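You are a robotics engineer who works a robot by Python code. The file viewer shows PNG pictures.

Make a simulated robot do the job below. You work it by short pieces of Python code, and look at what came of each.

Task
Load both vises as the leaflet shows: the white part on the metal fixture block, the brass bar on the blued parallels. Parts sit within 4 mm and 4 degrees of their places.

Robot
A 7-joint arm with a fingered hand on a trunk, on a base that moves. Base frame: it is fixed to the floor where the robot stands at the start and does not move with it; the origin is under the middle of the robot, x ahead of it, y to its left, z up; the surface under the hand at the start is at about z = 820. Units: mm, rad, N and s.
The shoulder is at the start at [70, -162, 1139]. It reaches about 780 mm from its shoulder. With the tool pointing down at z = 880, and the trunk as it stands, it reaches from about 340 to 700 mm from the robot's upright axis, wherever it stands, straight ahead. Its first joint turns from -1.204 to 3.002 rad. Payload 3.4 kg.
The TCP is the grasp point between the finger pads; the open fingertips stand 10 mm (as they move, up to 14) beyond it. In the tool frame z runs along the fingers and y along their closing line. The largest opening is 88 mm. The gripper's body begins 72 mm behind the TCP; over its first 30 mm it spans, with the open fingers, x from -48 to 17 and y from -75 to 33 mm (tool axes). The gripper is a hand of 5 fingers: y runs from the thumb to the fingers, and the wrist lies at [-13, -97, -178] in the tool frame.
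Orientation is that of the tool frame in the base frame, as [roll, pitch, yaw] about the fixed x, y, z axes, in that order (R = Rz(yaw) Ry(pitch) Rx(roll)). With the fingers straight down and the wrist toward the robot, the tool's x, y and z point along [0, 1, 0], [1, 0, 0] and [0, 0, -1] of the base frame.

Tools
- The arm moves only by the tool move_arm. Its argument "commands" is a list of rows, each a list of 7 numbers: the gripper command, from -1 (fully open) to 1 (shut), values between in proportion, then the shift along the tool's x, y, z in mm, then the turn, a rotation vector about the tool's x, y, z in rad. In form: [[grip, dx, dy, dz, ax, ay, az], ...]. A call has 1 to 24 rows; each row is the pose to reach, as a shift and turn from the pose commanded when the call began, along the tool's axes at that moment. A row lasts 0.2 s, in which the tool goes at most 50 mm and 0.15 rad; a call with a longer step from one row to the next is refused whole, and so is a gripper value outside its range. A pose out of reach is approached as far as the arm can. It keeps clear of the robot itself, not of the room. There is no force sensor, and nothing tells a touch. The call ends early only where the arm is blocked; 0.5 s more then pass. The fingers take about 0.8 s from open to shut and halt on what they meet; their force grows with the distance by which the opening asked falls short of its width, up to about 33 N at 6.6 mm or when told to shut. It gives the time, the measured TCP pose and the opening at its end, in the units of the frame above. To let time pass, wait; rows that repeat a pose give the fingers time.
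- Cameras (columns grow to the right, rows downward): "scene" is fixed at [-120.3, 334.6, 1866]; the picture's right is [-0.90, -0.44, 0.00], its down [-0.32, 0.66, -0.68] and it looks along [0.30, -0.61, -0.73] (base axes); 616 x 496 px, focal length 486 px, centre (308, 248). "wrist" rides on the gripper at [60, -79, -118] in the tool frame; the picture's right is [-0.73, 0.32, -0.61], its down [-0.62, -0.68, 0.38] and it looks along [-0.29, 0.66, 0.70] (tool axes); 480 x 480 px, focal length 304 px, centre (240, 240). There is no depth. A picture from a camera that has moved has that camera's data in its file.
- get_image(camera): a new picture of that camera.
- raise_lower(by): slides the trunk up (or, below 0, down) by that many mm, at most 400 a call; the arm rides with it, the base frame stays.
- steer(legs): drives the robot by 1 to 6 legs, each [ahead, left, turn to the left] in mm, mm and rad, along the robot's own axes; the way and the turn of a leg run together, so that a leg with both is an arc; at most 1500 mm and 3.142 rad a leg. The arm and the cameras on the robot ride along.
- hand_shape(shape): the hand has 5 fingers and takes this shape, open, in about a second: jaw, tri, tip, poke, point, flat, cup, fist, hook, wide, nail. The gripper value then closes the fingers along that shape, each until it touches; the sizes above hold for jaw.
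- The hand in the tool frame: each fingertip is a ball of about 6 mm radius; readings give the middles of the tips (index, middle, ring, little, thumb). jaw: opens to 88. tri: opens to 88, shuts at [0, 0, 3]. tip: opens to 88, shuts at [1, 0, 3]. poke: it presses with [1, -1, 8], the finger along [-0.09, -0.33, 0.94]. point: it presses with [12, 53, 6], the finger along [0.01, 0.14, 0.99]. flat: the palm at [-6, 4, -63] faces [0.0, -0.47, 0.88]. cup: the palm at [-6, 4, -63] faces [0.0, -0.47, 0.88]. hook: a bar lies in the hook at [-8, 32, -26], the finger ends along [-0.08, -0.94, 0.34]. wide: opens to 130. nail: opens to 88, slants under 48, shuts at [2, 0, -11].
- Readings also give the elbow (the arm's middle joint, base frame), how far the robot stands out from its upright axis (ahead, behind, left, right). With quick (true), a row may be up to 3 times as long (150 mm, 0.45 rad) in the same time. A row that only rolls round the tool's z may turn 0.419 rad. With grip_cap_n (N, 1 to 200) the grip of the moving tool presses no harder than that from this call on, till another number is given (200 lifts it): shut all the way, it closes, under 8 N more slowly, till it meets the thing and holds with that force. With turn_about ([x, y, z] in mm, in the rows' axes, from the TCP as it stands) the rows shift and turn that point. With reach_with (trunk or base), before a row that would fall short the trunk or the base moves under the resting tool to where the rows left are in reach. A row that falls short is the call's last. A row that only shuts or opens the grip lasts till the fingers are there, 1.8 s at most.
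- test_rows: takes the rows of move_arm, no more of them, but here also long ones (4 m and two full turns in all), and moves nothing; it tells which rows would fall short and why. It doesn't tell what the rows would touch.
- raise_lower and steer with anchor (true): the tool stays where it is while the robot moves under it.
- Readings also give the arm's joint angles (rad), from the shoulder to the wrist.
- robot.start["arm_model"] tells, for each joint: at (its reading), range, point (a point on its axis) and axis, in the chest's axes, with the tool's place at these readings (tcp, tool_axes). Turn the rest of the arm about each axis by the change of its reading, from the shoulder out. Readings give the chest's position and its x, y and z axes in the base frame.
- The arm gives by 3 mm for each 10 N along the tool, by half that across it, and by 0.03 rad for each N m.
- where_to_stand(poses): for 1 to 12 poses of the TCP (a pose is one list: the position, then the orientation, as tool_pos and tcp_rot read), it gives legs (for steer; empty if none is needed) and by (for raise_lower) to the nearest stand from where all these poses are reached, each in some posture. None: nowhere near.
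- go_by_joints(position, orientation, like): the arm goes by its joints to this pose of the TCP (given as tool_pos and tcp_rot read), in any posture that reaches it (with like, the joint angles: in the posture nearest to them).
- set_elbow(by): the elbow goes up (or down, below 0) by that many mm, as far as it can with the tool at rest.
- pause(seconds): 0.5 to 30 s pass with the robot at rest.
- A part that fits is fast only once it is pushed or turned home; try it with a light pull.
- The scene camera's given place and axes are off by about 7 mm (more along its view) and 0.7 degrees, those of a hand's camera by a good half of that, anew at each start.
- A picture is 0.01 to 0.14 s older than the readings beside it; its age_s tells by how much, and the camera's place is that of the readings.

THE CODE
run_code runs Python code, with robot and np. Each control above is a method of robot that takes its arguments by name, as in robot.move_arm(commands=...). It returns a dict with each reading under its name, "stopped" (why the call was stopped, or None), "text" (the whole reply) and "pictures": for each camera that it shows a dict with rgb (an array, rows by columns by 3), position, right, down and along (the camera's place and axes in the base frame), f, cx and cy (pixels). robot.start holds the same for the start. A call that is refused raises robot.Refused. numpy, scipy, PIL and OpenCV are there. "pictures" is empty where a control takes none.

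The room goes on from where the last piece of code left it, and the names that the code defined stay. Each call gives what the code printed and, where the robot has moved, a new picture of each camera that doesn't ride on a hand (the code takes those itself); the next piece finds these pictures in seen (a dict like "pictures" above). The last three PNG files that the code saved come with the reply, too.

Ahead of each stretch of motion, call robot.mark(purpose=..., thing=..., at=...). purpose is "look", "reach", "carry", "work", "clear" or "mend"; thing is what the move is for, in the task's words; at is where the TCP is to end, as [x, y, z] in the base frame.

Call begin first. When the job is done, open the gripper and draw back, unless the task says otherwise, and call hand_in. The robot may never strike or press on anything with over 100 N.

Request:
begin()

```text
The code runs in /workdir/runs/start0.
clock: 0.0
tool_pos: [395.7, -20.5, 1044.7]
tcp_rot: [-3.141, -0.004, 1.57]
finger_gap: 87.6
shape: jaw
fingertips: [[4.8, 49.3, 2.2], [-9.2, 50.0, 2.8], [-22.8, 50.1, 0.5], [-36.1, 47.7, -16.1], [-0.2, -49.9, 1.3]]
joint angles: [2.299, 0.459, -1.962, 2.353, 1.368, -1.269, 1.913]
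elbow: [294.5, -273.5, 1323.8]
trunk travel left (down, up): [-625.0, 315.0]
robot x, y, heading: [1.5, 2.6, 0.002]
stands out: [459.0, 261.0, 261.0, 344.0]
chest position: [1.8, -1.4, 1138.5]
chest axes: [[1.0, 0.0, -0.0006], [0.0, 1.0, 0.0012], [0.0006, -0.0012, 1.0]]
at 0 s; pictures: scene
```

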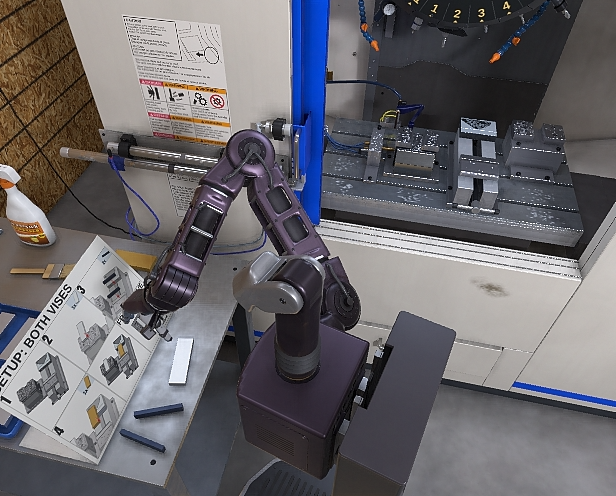

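```python
from PIL import Image
import json
print(robot.start.keys())
print({k:v for k,v in robot.start.items() if k not in ('pictures','text')})
s=robot.get_image(camera='scene'); w=robot.get_image(camera='wrist')
print(s.keys(), s['text'], w['text'])
S0=s['pictures']['scene']; W0=w['pictures']['wrist']
def save(p,name,box=None,k=2):
    im=Image.fromarray(np.asarray(p['rgb']).astype('uint8'))
    if box: im=im.crop(box)
    im=im.resize((int(im.width*k),int(im.height*k)),Image.LANCZOS); im.save(name)
save(W0,'w0.png',k=2)
save(S0,'s_left.png',(0,220,250,496),4)
save(S0,'s_right.png',(310,80,600,260),4)
print({k:v for k,v in S0.items() if k!='rgb'}); print({k:v for k,v in W0.items() if k!='rgb'})
```

```text
dict_keys(['stopped', 'text', 'clock', 'tool_pos', 'tcp_rot', 'finger_gap', 'shape', 'fingertips', 'joint angles', 'elbow', 'trunk travel left (down, up)', 'robot x, y, heading', 'stands out', 'chest position', 'chest axes', 'pictures', 'arm_model'])
{'stopped': None, 'clock': 0.0, 'tool_pos': [395.7, -20.5, 1044.7], 'tcp_rot': [-3.141, -0.004, 1.57], 'finger_gap': 87.6, 'shape': 'jaw', 'fingertips': [[4.8, 49.3, 2.2], [-9.2, 50.0, 2.8], [-22.8, 50.1, 0.5], [-36.1, 47.7, -16.1], [-0.2, -49.9, 1.3]], 'joint angles': [2.299, 0.459, -1.962, 2.353, 1.368, -1.269, 1.913], 'elbow': [294.5, -273.5, 1323.8], 'trunk travel left (down, up)': [-625.0, 315.0], 'robot x, y, heading': [1.5, 2.6, 0.002], 'stands out': [459.0, 261.0, 261.0, 344.0], 'chest position': [1.8, -1.4, 1138.5], 'chest axes': [[1.0, 0.0, -0.0006], [0.0, 1.0, 0.0012], [0.0006, -0.0012, 1.0]], 'arm_model': {'at': [2.29895, 0.4585, -1.96192, 2.35323, 1.36764, -1.26868, 1.91358], 'range': [[-1.15192, 2.96706], [-0.40143, 2.56563], [-2.56563, 2.56563], [0.03491, 2.51327], [-2.86234, 2.86234], [-1.41372, 1.41372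], [-3.00197, 3.00197]], 'point': [[69.3, -93.8, 0.2], [69.3, -160.3, 0.2], [131.3, -201.3, 55.6], [291.9, -273.2, 184.5], [310.5, -190.3, 160.4], [297.1, -30.7, 83.9], [330.3, -30.7, 40.1]], 'axis': [[0.0, -1.0, 0.0012], [0.666, -0.0009, -0.746], [0.6689, -0.4419, 0.5977], [-0.4898, 0.3429, 0.8016], [-0.0751, 0.8994, -0.4306], [0.752, 0.3346, 0.5679], [0.6029, -0.0009, -0.7978]], 'slides': [False, False, False, False, False, False, False], 'tcp': [394.3, -18.2, -93.7], 'tool_axes': [[0.0018, 1.0, 0.0003], [1.0, -0.0018, 0.0014], [0.0014, 0.0003, -1.0]]}}
dict_keys(['stopped', 'text', 'taken', 'pictures']) taken taken
{'position': array([-120.3,  334.6, 1866. ]), 'right': array([-0.8976, -0.4407,  0.    ]), 'down': array([-0.3223,  0.6563, -0.6822]), 'along': array([ 0.3007, -0.6124, -0.7312]), 'f': 486.3, 'cx': 308.0, 'cy': 248.0, 'age_s': 0.139}
{'position': array([ 315.4,   38.9, 1163.2]), 'right': array([ 0.3209, -0.7281,  0.6057]), 'down': array([-0.6823, -0.6212, -0.3853]), 'along': array([ 0.6568, -0.2897, -0.6962]), 'f': 303.8, 'cx': 240.0, 'cy': 240.0, 'age_s': 0.139}
at 0 s; pictures: w0.png, s_left.png, s_right.png
```

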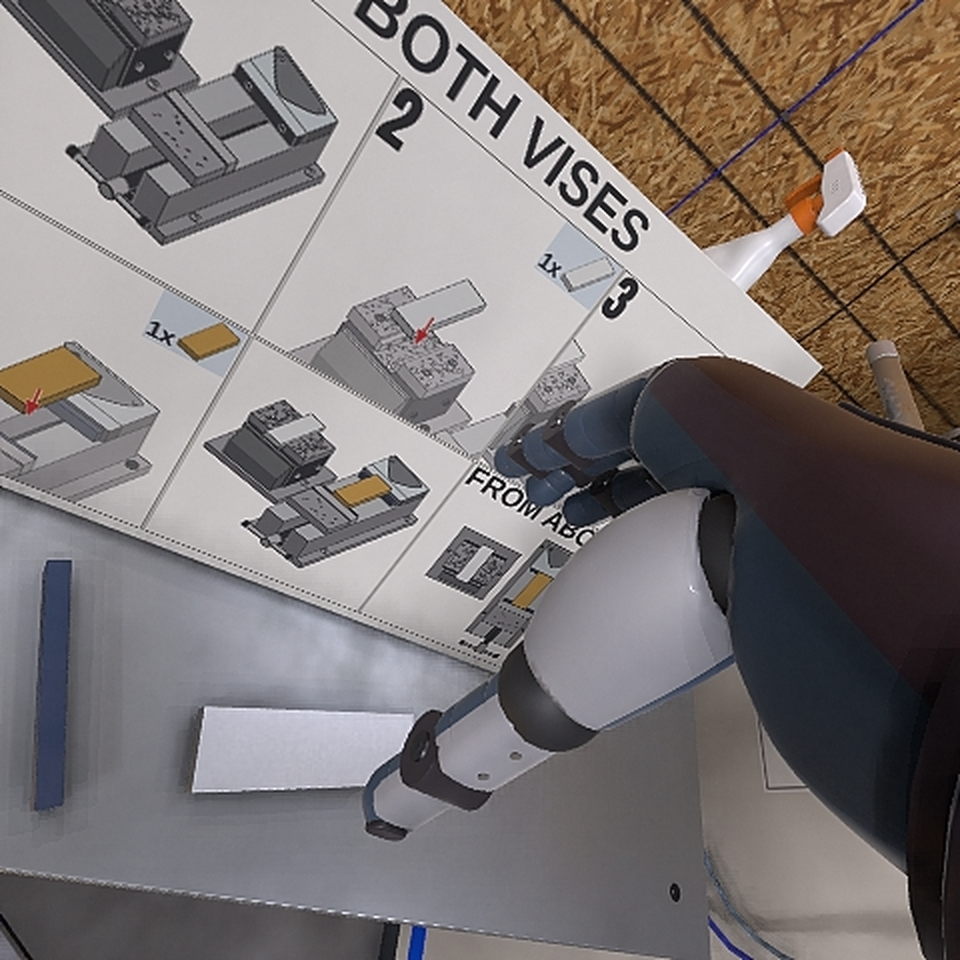

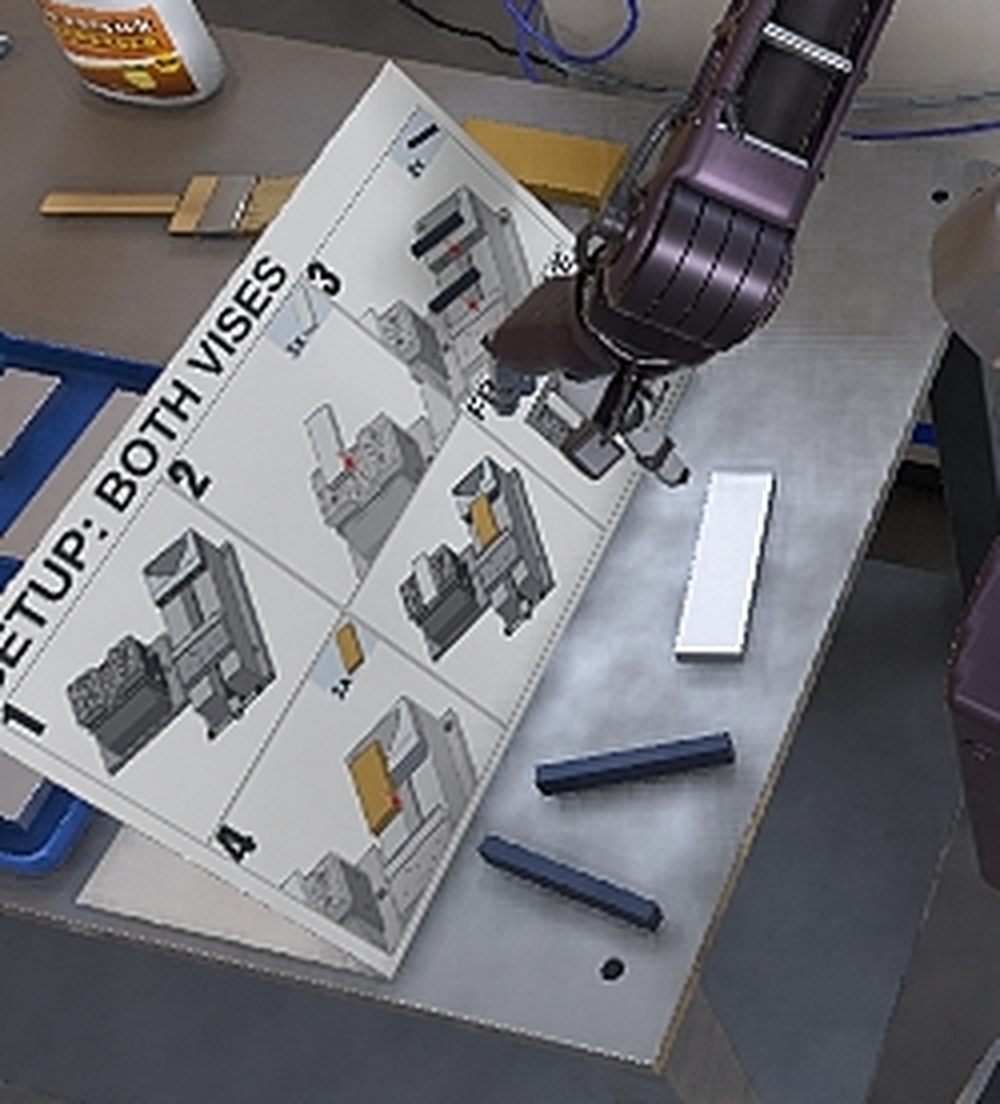

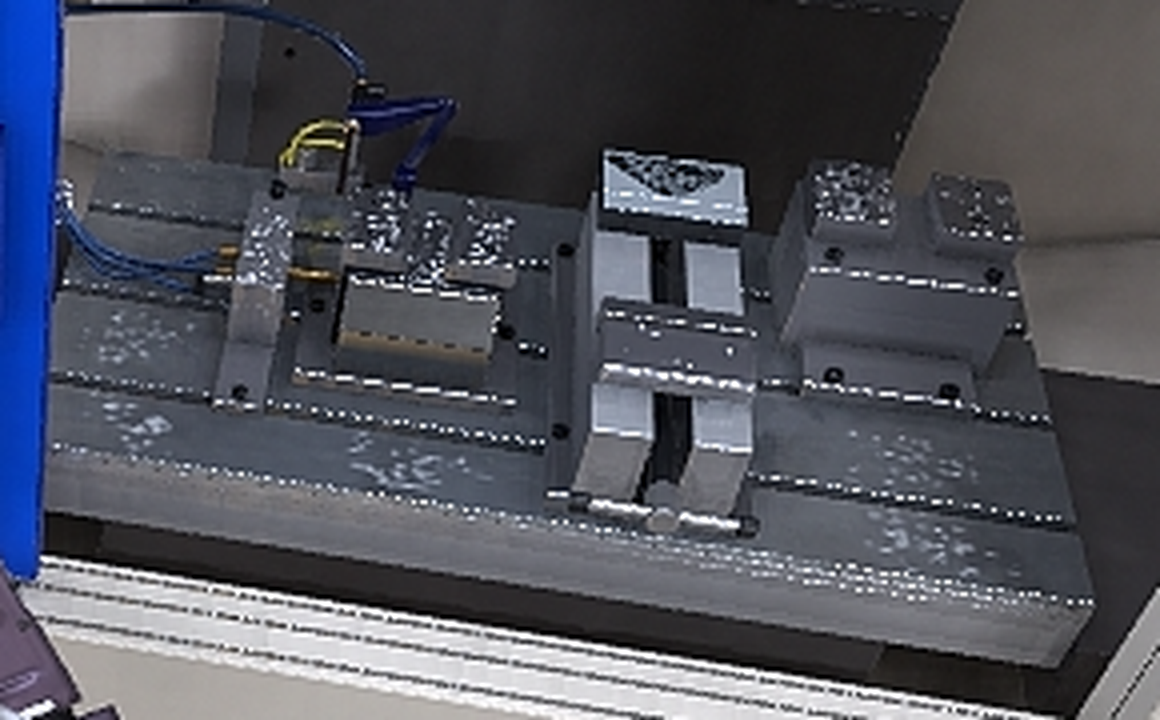

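```python
import cv2
from scipy.spatial.transform import Rotation as Rot
np.set_printoptions(precision=2,suppress=True,linewidth=150)
def ray(p,u,v):
    d=np.array(p['along'])+np.array(p['right'])*(u-p['cx'])/p['f']+np.array(p['down'])*(v-p['cy'])/p['f']
    return np.array(p['position'],float), d/np.linalg.norm(d)
def onz(p,u,v,z):
    o,d=ray(p,u,v); return o+d*(z-o[2])/d[2]
def proj(p,X):
    X=np.asarray(X,float)-p['position']
    return np.stack([p['cx']+p['f']*(X@p['right'])/(X@p['along']),p['cy']+p['f']*(X@p['down'])/(X@p['along'])],-1)
def tri(*obs):
    A=np.zeros((3,3));b=np.zeros(3)
    for p,u,v in obs:
        o,d=ray(p,u,v);M=np.eye(3)-np.outer(d,d);A+=M;b+=M@o
    X=np.linalg.solve(A,b)
    return X,[proj(p,X)-[u,v] for p,u,v in obs]
def ortho(p,z,xr,yr,k=2):
    # top view: right = -y?, here: columns = -x , rows = +y (as seen facing machine)
    xs=np.arange(xr[1],xr[0],-1/k); ys=np.arange(yr[0],yr[1],1/k)
    X,Y=np.meshgrid(xs,ys); P=np.stack([X,Y,np.full_like(X,z)],-1)
    uv=proj(p,P).astype('float32')
    return cv2.remap(np.asarray(p['rgb']).astype('uint8'),uv[...,0],uv[...,1],cv2.INTER_CUBIC)
for n,(u,v) in dict(w1=(178,338.5),w2=(193.5,338.5),w3=(185.5,383),w4=(169,383),p1a=(135,414),p1b=(183,406),p2a=(121,432),p2b=(165,448),brass1=(117,250),brass2=(157,256),brass3=(152,268),tablecorner=(164,486),leafbl=(98,464),hole=(235,269)).items():
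    print(n,onz(S0,u,v,830))
for n,(u,v) in dict(w4=(96,396),w3=(102,353.5),p1a=(29,281),p1b=(24,404),hole=(337.5,446)).items():
    print(n,onz(W0,u,v,830))
print(tri((S0,235,269),(W0,337.5,446)))
print(tri((S0,169,383),(W0,102,353.5)))
print(tri((S0,185.5,383),(W0,96,396)))
print('leaf top right',tri((S0,97.5,235),(W0,411,185.5)))
Ss=[robot.get_image(camera='scene')['pictures']['scene'] for i in range(8)]
Ws=[robot.get_image(camera='wrist')['pictures']['wrist'] for i in range(8)]
Sa=dict(S0);Sa['rgb']=np.mean([p['rgb'] for p in Ss],0)
Wa=dict(W0);Wa['rgb']=np.mean([p['rgb'] for p in Ws],0)
save(Wa,'a.png',(80,170,320,350),5)
save(Sa,'b.png',(60,225,190,385),7)
save(Sa,'c.png',(440,100,590,230),8)
```

```text
w1 [ 459.98 -115.04  830.  ]
w2 [ 425.45 -132.    830.  ]
w3 [371.87 -24.61 830.  ]
w4 [406.14  -7.78 830.  ]
p1a [427.75  85.73 830.  ]
p1b [343.64  23.76 830.  ]
p2a [428.33 130.81 830.  ]
p2b [322.14 116.61 830.  ]
brass1 [ 799.84 -281.65  830.  ]
brass2 [ 680.83 -313.94  830.  ]
brass3 [ 664.81 -271.28  830.  ]
tablecorner [277.3  178.28 830.  ]
leafbl [425.8  203.79 830.  ]
hole [ 453.8  -370.77  830.  ]
w4 [358.94 -35.45 830.  ]
w3 [391.92 -18.18 830.  ]
p1a [412.85  76.57 830.  ]
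p1b [330.46  12.1  830.  ]
hole [ 445.15 -373.56  830.  ]
(array([ 442.88, -359.56,  843.66]), [array([0.67, 0.87]), array([ 1.56, -1.61])])
(array([390.52,  -7.19, 853.18]), [array([ 3.32, -1.91]), array([-3.93, -7.88])])
(array([357.82, -22.78, 855.7 ]), [array([ 2.55, -2.28]), array([-5.35, -6.5 ])])
leaf top right (array([ 665.59, -167.86, 1059.7 ]), [array([ 2.88, -1.15]), array([-2.95, -4.77])])
at 0 s; pictures: a.png, b.png, c.png
```

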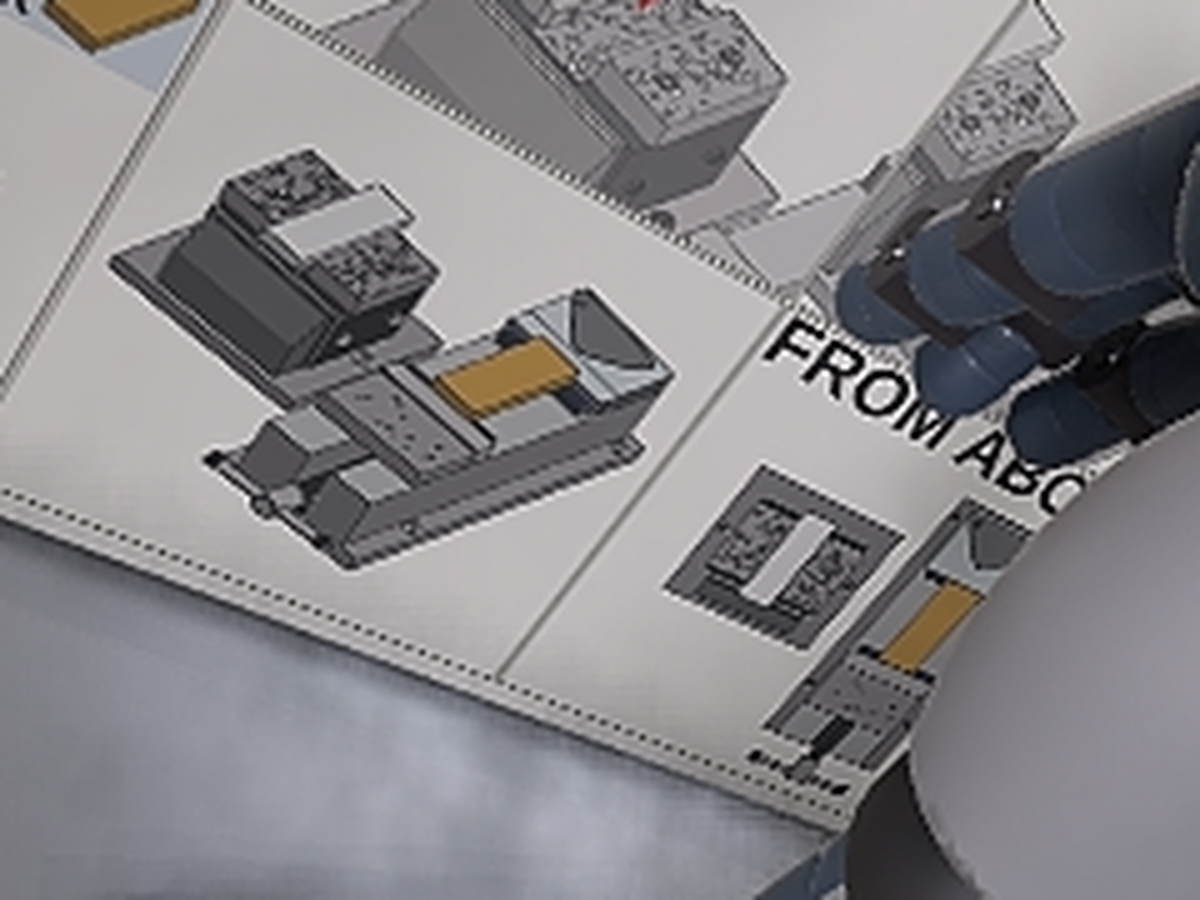

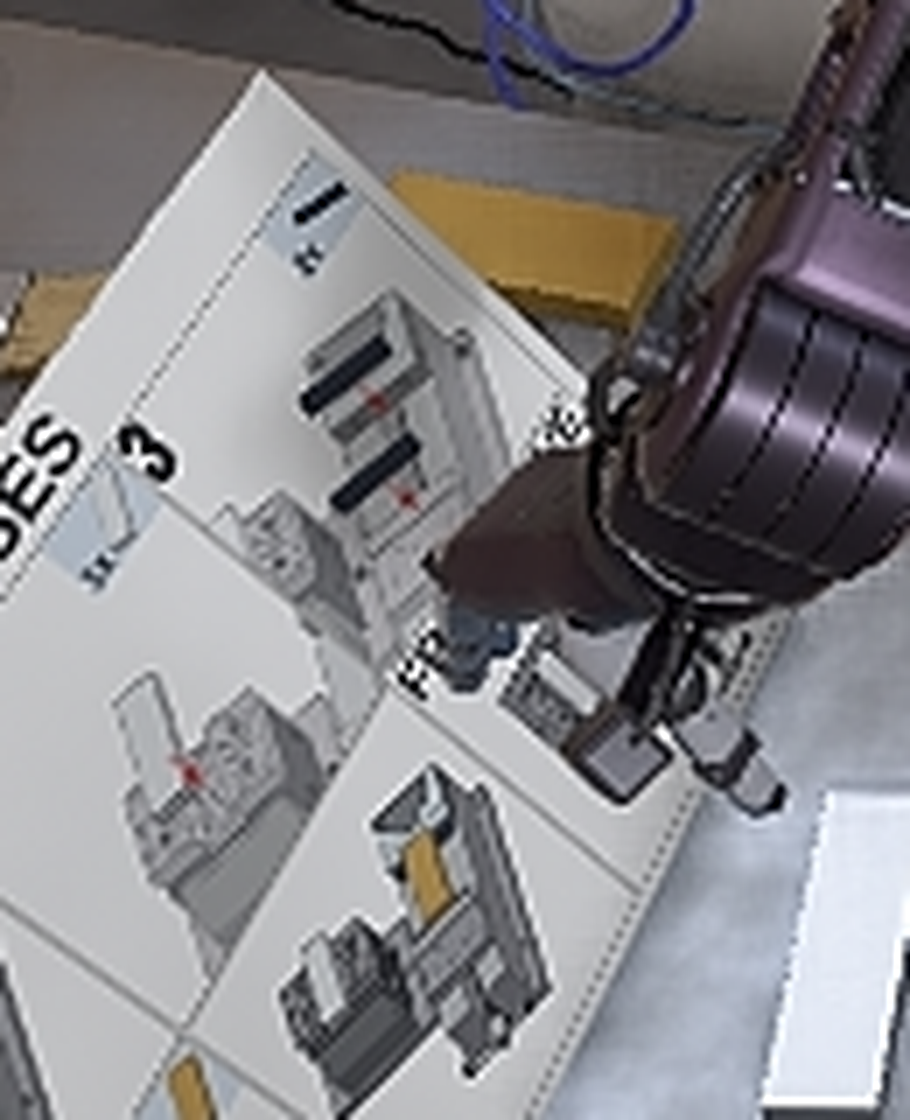

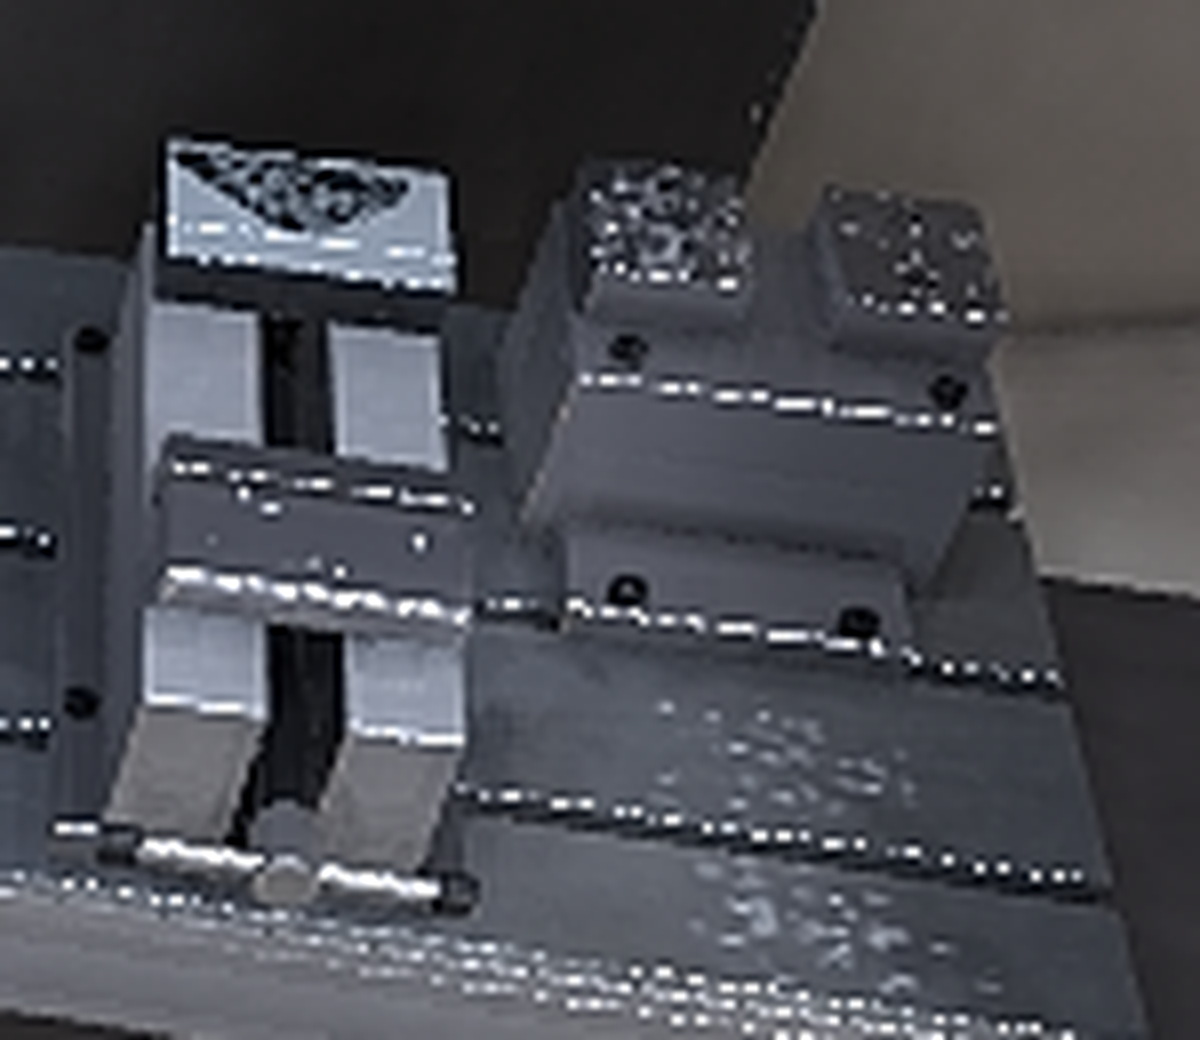

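```python
save(Sa,'a.png',(350,95,470,215),10)
def topview(p,z,xr,yr,k=2,name=None,grid=50):
    im=ortho(p,z,xr,yr,k).copy()
    for x in range(int(np.ceil(xr[0]/grid))*grid,int(xr[1])+1,grid):
        c=int((xr[1]-x)*k); cv2.line(im,(c,0),(c,12),(255,255,0),1); cv2.putText(im,str(x),(c+2,22),0,0.4,(255,255,0),1)
        for y in range(int(np.ceil(yr[0]/grid))*grid,int(yr[1])+1,grid):
            r=int((y-yr[0])*k); cv2.circle(im,(c,r),1,(255,0,0),-1)
    for y in range(int(np.ceil(yr[0]/grid))*grid,int(yr[1])+1,grid):
        r=int((y-yr[0])*k); cv2.line(im,(0,r),(12,r),(255,255,0),1); cv2.putText(im,str(y),(14,r+4),0,0.4,(255,255,0),1)
    if name: Image.fromarray(im).save(name)
    return im
topview(Sa,900,(-700,900),(-1500,400),0.6,'b.png',100)
save(Sa,'c.png',None,2)
```

```text
at 0 s; pictures: a.png, b.png, c.png
```

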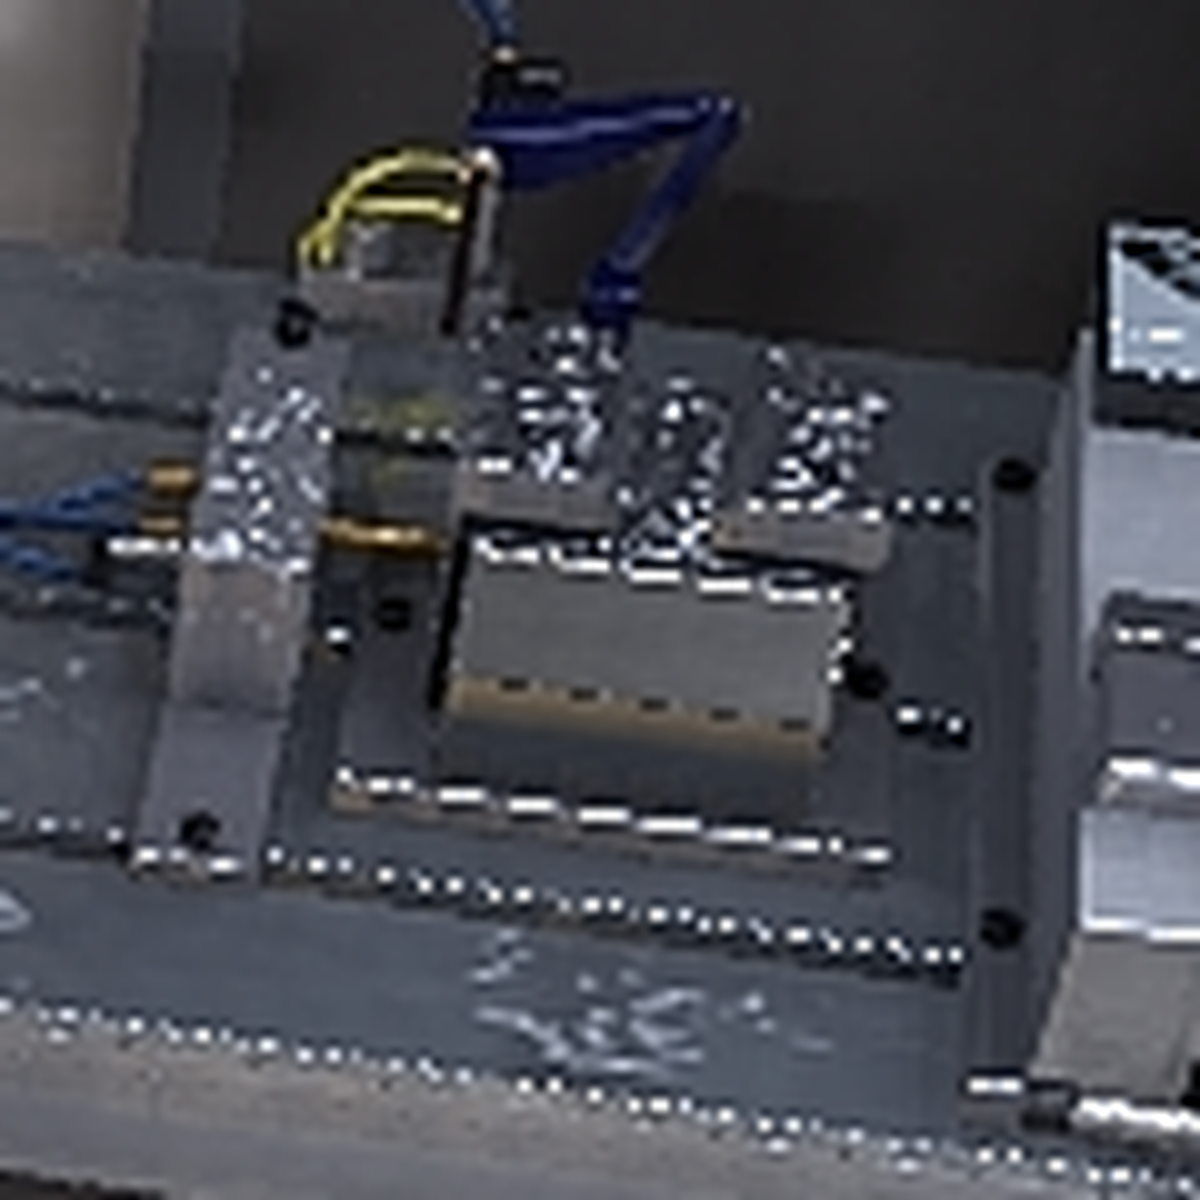

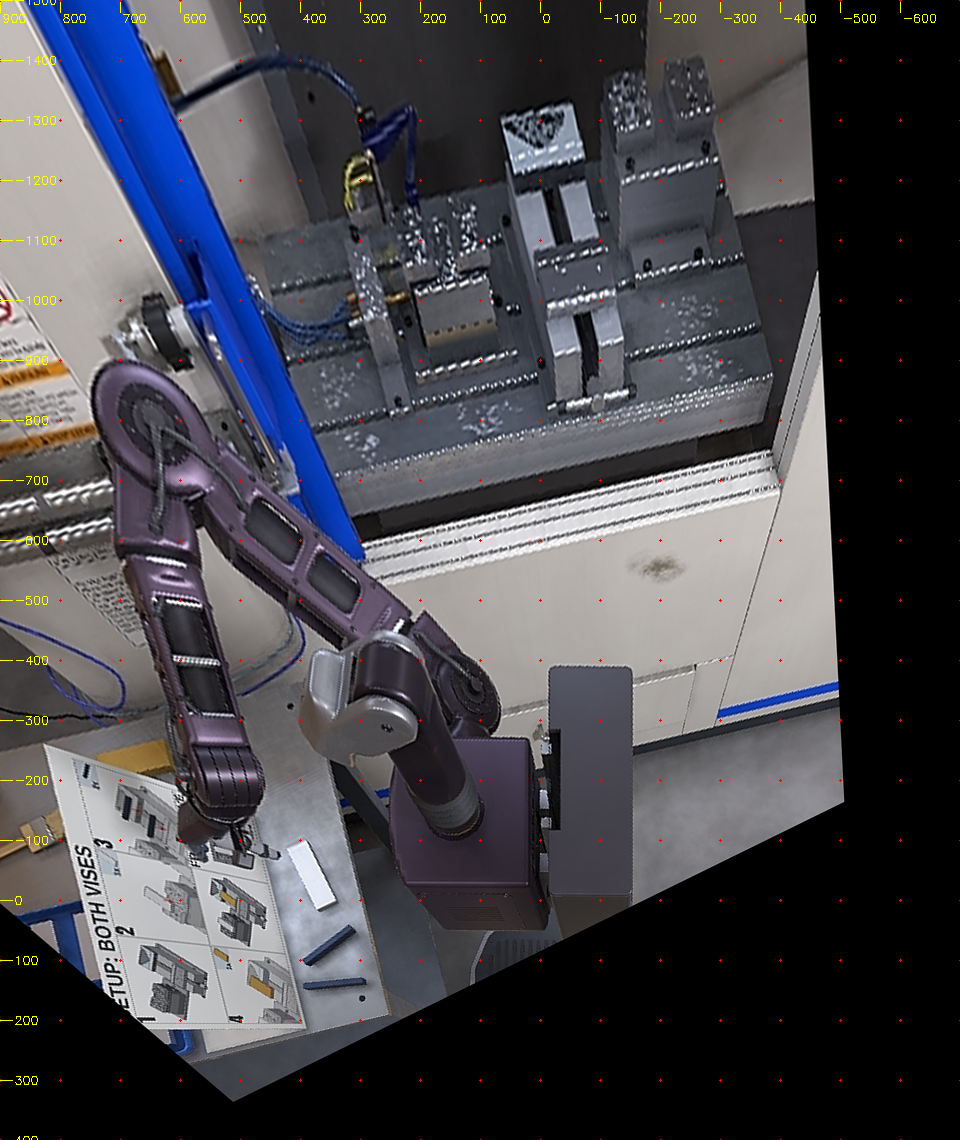

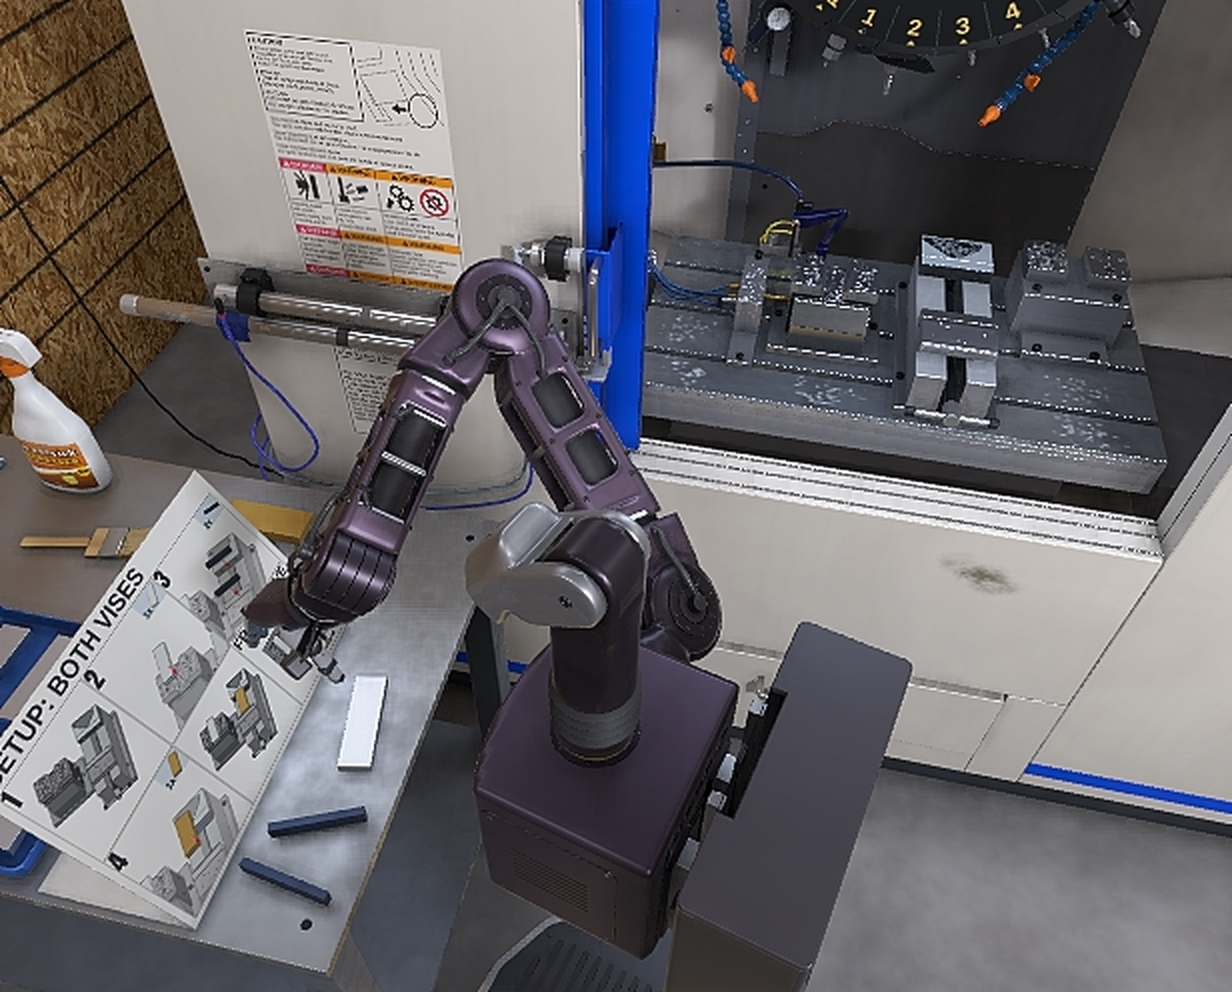

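```python
for n,(u,v) in dict(f1=(442,384),f2=(614,416)).items(): print(n,onz(S0,u,v,0))
a=onz(S0,442,384,0);b=onz(S0,614,416,0); ex=(a-b)/np.linalg.norm(a-b); print(ex,np.degrees(np.arctan2(ex[1],ex[0])))
for z in (800,900):
    a1=onz(S0,320,236,z);b1=onz(S0,580,280,z); e=(a1-b1);print(z,a1,b1,np.degrees(np.arctan2(e[1],e[0])))
nn=np.array([-ex[1],ex[0],0])
def onplane(p,u,v,P0,n):
    o,d=ray(p,u,v); return o+d*((P0-o)@n)/(d@n)
for n,(u,v) in dict(sillL=(320,236),sillR=(580,280),blue=(513,385),door=(318,224)).items(): print(n,onplane(S0,u,v,a,nn))
# leaflet rectification from the scene picture
src=np.float32([[-14,412],[97.5,235],[176,306],[98,464]])
print(tri((S0,86,371),(W0,126.5,168)),tri((S0,127,402),(W0,72,263)),tri((S0,116,322),(W0,238,229)),tri((S0,152,352),(W0,180,306)),tri((S0,42,340),(W0,200,38)),tri((S0,77,290),(W0,311,135)),sep='\n')
```

```text
f1 [-194.72 -779.13    0.  ]
f2 [-844.89 -944.9     0.  ]
[0.97 0.25 0.  ] 14.303091749500824
800 [ 307.23 -619.64  800.  ] [-426.   -785.82  800.  ] 12.769845996439795
900 [ 267.12 -530.12  900.  ] [-397.32 -680.71  900.  ] 12.769845996439786
sillL [ 319.91 -647.93  768.4 ]
sillR [-441.33 -842.01  746.54]
blue [-443.7  -842.61   93.54]
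door [ 326.91 -646.14  819.74]
(array([538.33,  77.54, 908.14]), [array([1.89, 2.49]), array([ 5.61, -3.6 ])])
(array([464.98,  64.19, 811.08]), [array([3.52, 0.49]), array([ 1.94, -6.82])])
(array([599.55, -69.17, 875.22]), [array([ 0.38, -0.77]), array([-1.31, -0.46])])
(array([459.73, -43.31, 880.03]), [array([ 3.18, -1.43]), array([-2.87, -6.64])])
(array([ 589.25,   94.79, 1030.25]), [array([0.05, 0.16]), array([0.46, 0.04])])
(array([ 620.73,  -35.51, 1029.33]), [array([ 0.95, -1.2 ]), array([-2.52, -1.49])])
at 0 s; pictures: none, as the robot has not moved
```

```python
from scipy.optimize import least_squares
pts=np.array([[200,38],[126.5,168],[72,263],[311,135],[238,229],[180,306]],float)
def model(q):
    R=Rot.from_rotvec(q[:3]).as_matrix(); P0=q[3:6]; h=q[6]
    return np.array([P0+R@np.array([i*134,-j*h,0]) for i in (0,1) for j in (0,1,2)])
R0=np.array([[0.25,-0.97,0],[0.55,0.14,0.82],[0,0,0]]);R0[2]=np.cross(R0[0],R0[1])
q0=np.r_[Rot.from_matrix(R0.T).as_rotvec(),589,95,1030,120]
r=least_squares(lambda q:(proj(W0,model(q))-pts).ravel(),q0); print(r.x,r.fun); print(model(r.x))
LR=Rot.from_rotvec(r.x[:3]).as_matrix(); LP=r.x[3:6]; Lh=r.x[6]
print(LR.T)
def leaf(p,ur,vr,k,name,LP=LP,LR=LR):
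    U,V=np.meshgrid(np.arange(ur[0],ur[1],1/k),np.arange(vr[0],vr[1],1/k))
    P=LP+U[...,None]*LR[:,0]-V[...,None]*LR[:,1]
    uv=proj(p,P).astype('float32')
    im=cv2.remap(np.asarray(p['rgb']).astype('uint8'),uv[...,0],uv[...,1],cv2.INTER_CUBIC)
    Image.fromarray(im).save(name)
leaf(Wa,(-140,280),(-40,260),3,'a.png')
leaf(Wa,(0,134),(20,Lh),9,'b.png')
leaf(Wa,(0,270),(Lh,2*Lh),5.5,'c.png')
```

```text
[   0.88   -0.69   -1.19  580.5    93.24 1033.57  127.65] [-0.34  0.77  0.24 -1.01 -0.26  0.7   0.58 -0.59  0.01  0.76 -0.23 -0.77]
[[ 580.5    93.24 1033.57]
 [ 518.14   76.81  923.4 ]
 [ 455.78   60.38  813.24]
 [ 613.74  -36.57 1034.11]
 [ 551.38  -53.    923.95]
 [ 489.02  -69.43  813.78]]
[[ 0.25 -0.97  0.  ]
 [ 0.49  0.13  0.86]
 [-0.84 -0.21  0.51]]
at 0 s; pictures: a.png, b.png, c.png
```

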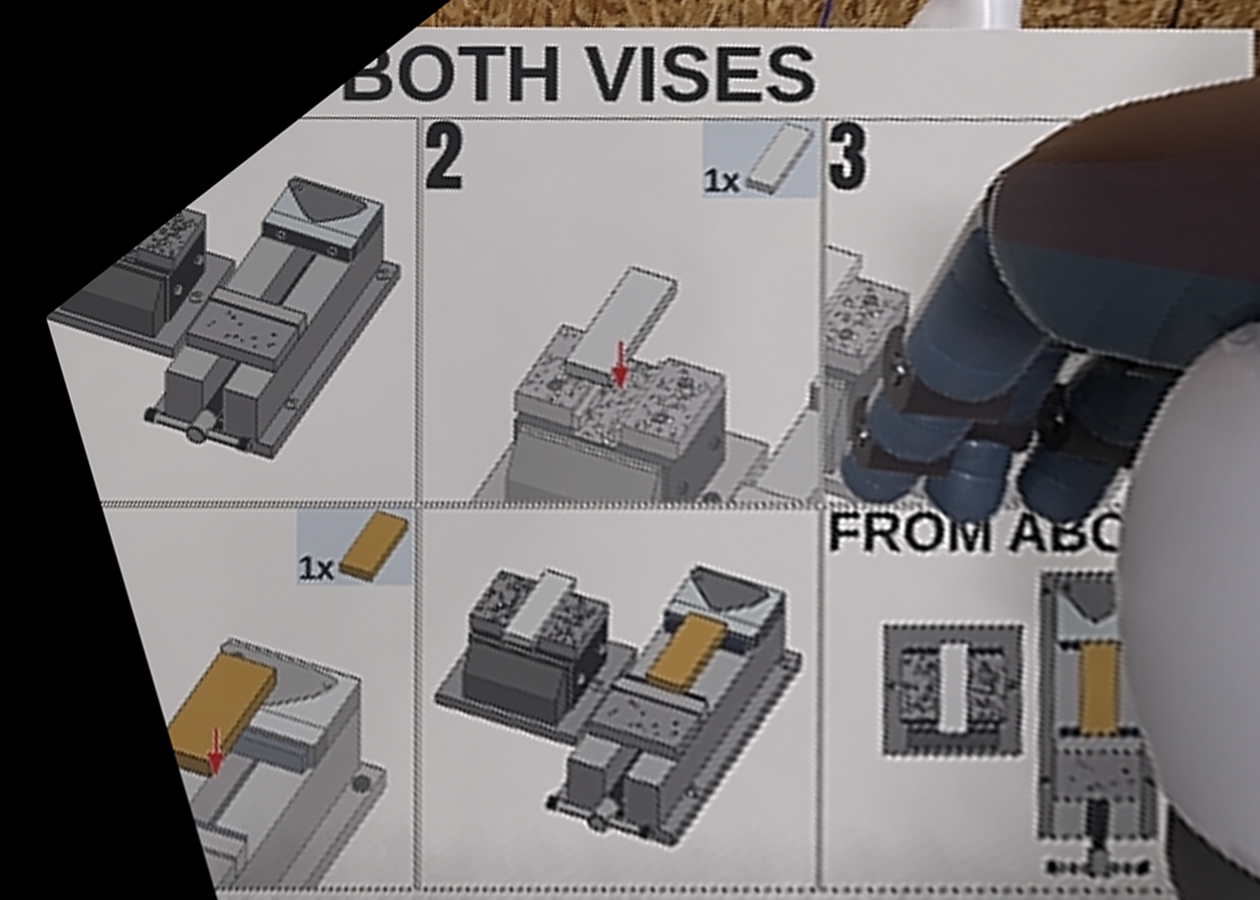

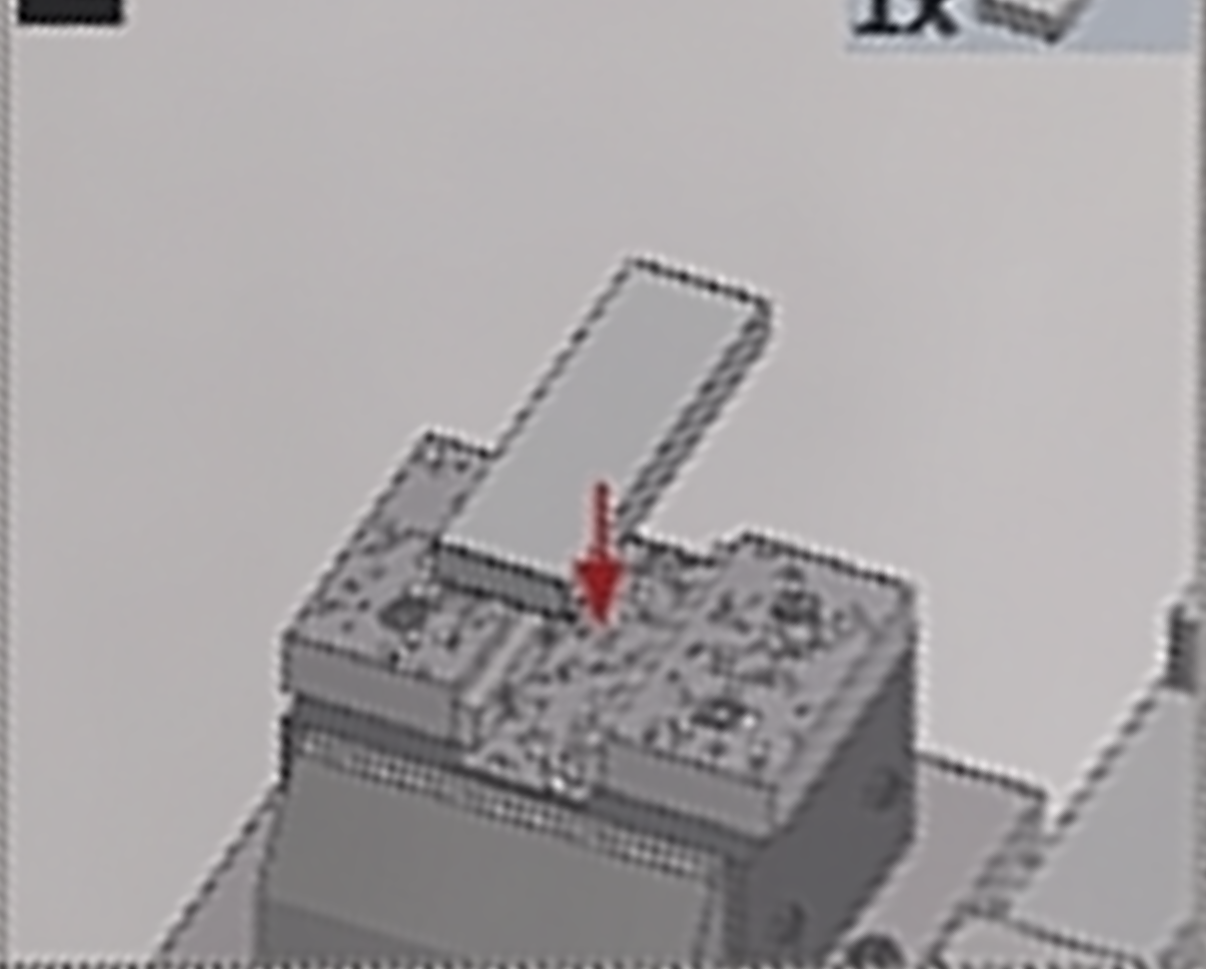

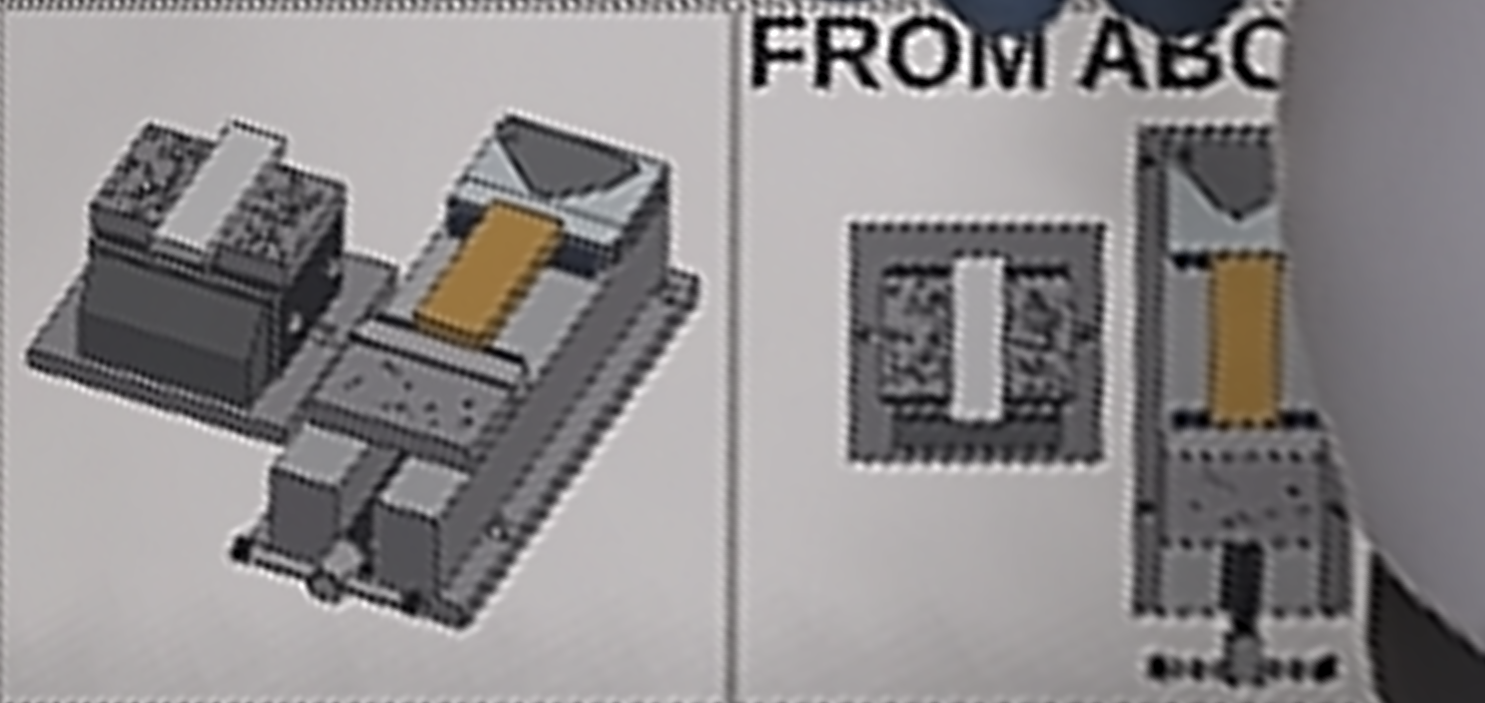

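```python
AM=robot.start['arm_model']
q_at=np.array(AM['at']);qr=np.array(AM['range']);AP=np.array(AM['point']);AA=np.array(AM['axis']);AA=AA/np.linalg.norm(AA,axis=1)[:,None]
T0p=np.array(AM['tcp']);T0R=Rot.from_matrix(np.array(AM['tool_axes']).T).as_matrix()
def fk(q):
    R=np.eye(3);t=np.zeros(3);P=[]
    for i in range(7):
        P.append(R@AP[i]+t)
        Ri=Rot.from_rotvec(AA[i]*(q[i]-q_at[i])).as_matrix()
        t=t+R@(AP[i]-Ri@AP[i]);R=R@Ri
    return R@T0p+t,R@T0R,np.array(P)
def Rz(a): return Rot.from_euler('z',a).as_matrix()
def Rdown(yang,pitch=0,roll=0):
    # tool y horizontal at angle yang(deg); pitch>0 leans fingers toward +y(tool)
    a=np.radians(yang); y=np.array([np.cos(a),np.sin(a),0]); z=np.array([0,0,-1.]); x=np.cross(y,z)
    return np.stack([x,y,z],1)@Rot.from_euler('x',-np.radians(pitch)).as_matrix()@Rot.from_euler('y',np.radians(roll)).as_matrix()
def ik(p,R,base=(0,0,0),cz=1138.5,q0=None,w=1.0):
    B=Rz(base[2]); c=np.array([base[0],base[1],cz]); pl=B.T@(np.array(p)-c); Rl=B.T@R
    q0=q_at if q0 is None else q0
    mid=qr.mean(1);half=(qr[:,1]-qr[:,0])/2
    def f(q):
        a,b,_=fk(q); return np.r_[(a-pl),300*Rot.from_matrix(b.T@Rl).as_rotvec(),w*((q-mid)/half)**3,0.3*(q-q0)]
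    r=least_squares(f,np.clip(q0,qr[:,0]+1e-3,qr[:,1]-1e-3),bounds=(qr[:,0],qr[:,1]))
    P=fk(r.x)[2]@B.T+c
    return r.x,np.linalg.norm(r.fun[:6]),np.min(np.minimum(r.x-qr[:,0],qr[:,1]-r.x)),P[3],P[5]
for ya in (-63,117,27,-153):
    print(ya,*ik([405,-80,832],Rdown(ya)))
def eul(R): return Rot.from_matrix(R).as_euler('xyz')
cur=dict(robot.start)
def curpose(): return np.array(cur['tool_pos']),Rot.from_euler('xyz',cur['tcp_rot']).as_matrix()
def rel(p,R,g,ref=None):
    p0,R0=ref or curpose(); return [float(g),*map(float,R0.T@(np.array(p)-p0)),*map(float,Rot.from_matrix(R0.T@R).as_rotvec())]
for ya in (-63,117):
    print(robot.test_rows(commands=[rel([400,-70,920],Rdown(ya),-1),rel([405,-80,832],Rdown(ya),-1)])['text'])
print(robot.where_to_stand(poses=[[120,-960,1000,*eul(Rdown(-76.5))],[120,-960,1080,*eul(Rdown(-76.5))]])['text'])
print(robot.where_to_stand(poses=[[120,-960,1000,*eul(Rdown(-76.5))],[405,-80,832,*eul(Rdown(-63))]])['text'])
```

```text
-63 [ 1.83  0.13 -2.37  2.04  1.34 -1.41  3.  ] 1.0628447177553682 1.7541523789077473e-14 [ 373.02 -181.17 1198.4 ] [ 350.8     0.46 1010.07]
117 [ 1.33  0.78 -1.68  1.75  1.99 -1.06 -1.28] 0.004423349020016364 0.35442235958387913 [ 301.1  -357.68 1079.21] [ 460.1  -160.56 1009.84]
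27 [ 1.36  0.89 -1.87  2.31  0.51 -1.05  1.27] 0.006519301208998788 0.20792671791276618 [ 278.77 -382.68 1084.81] [ 324.34 -135.21 1009.73]
-153 [ 1.74  0.13 -2.57  1.2   2.52 -1.41  3.  ] 105.14544866447405 2.220446049250313e-16 [ 377.19 -185.63 1166.97] [545.04 -76.04 997.35]
every row is in reach
fingertips at the last pose, as now bent (base frame): [[431.0, -121.0, 830.0], [419.0, -128.0, 829.0], [407.0, -134.0, 832.0], [394.0, -138.0, 848.0], [382.0, -35.0, 831.0]]
every row is in reach
fingertips at the last pose, as now bent (base frame): [[378.0, -38.0, 830.0], [390.0, -31.0, 829.0], [402.0, -24.0, 832.0], [415.0, -20.0, 848.0], [427.0, -124.0, 831.0]]
legs: [[0.0, -300.0, 0.0]]
by: 0.0
legs: [[0.0, -225.0, 0.0], [0.0, 0.0, 0.262]]
by: 0.0
at 0 s; pictures: scene
```

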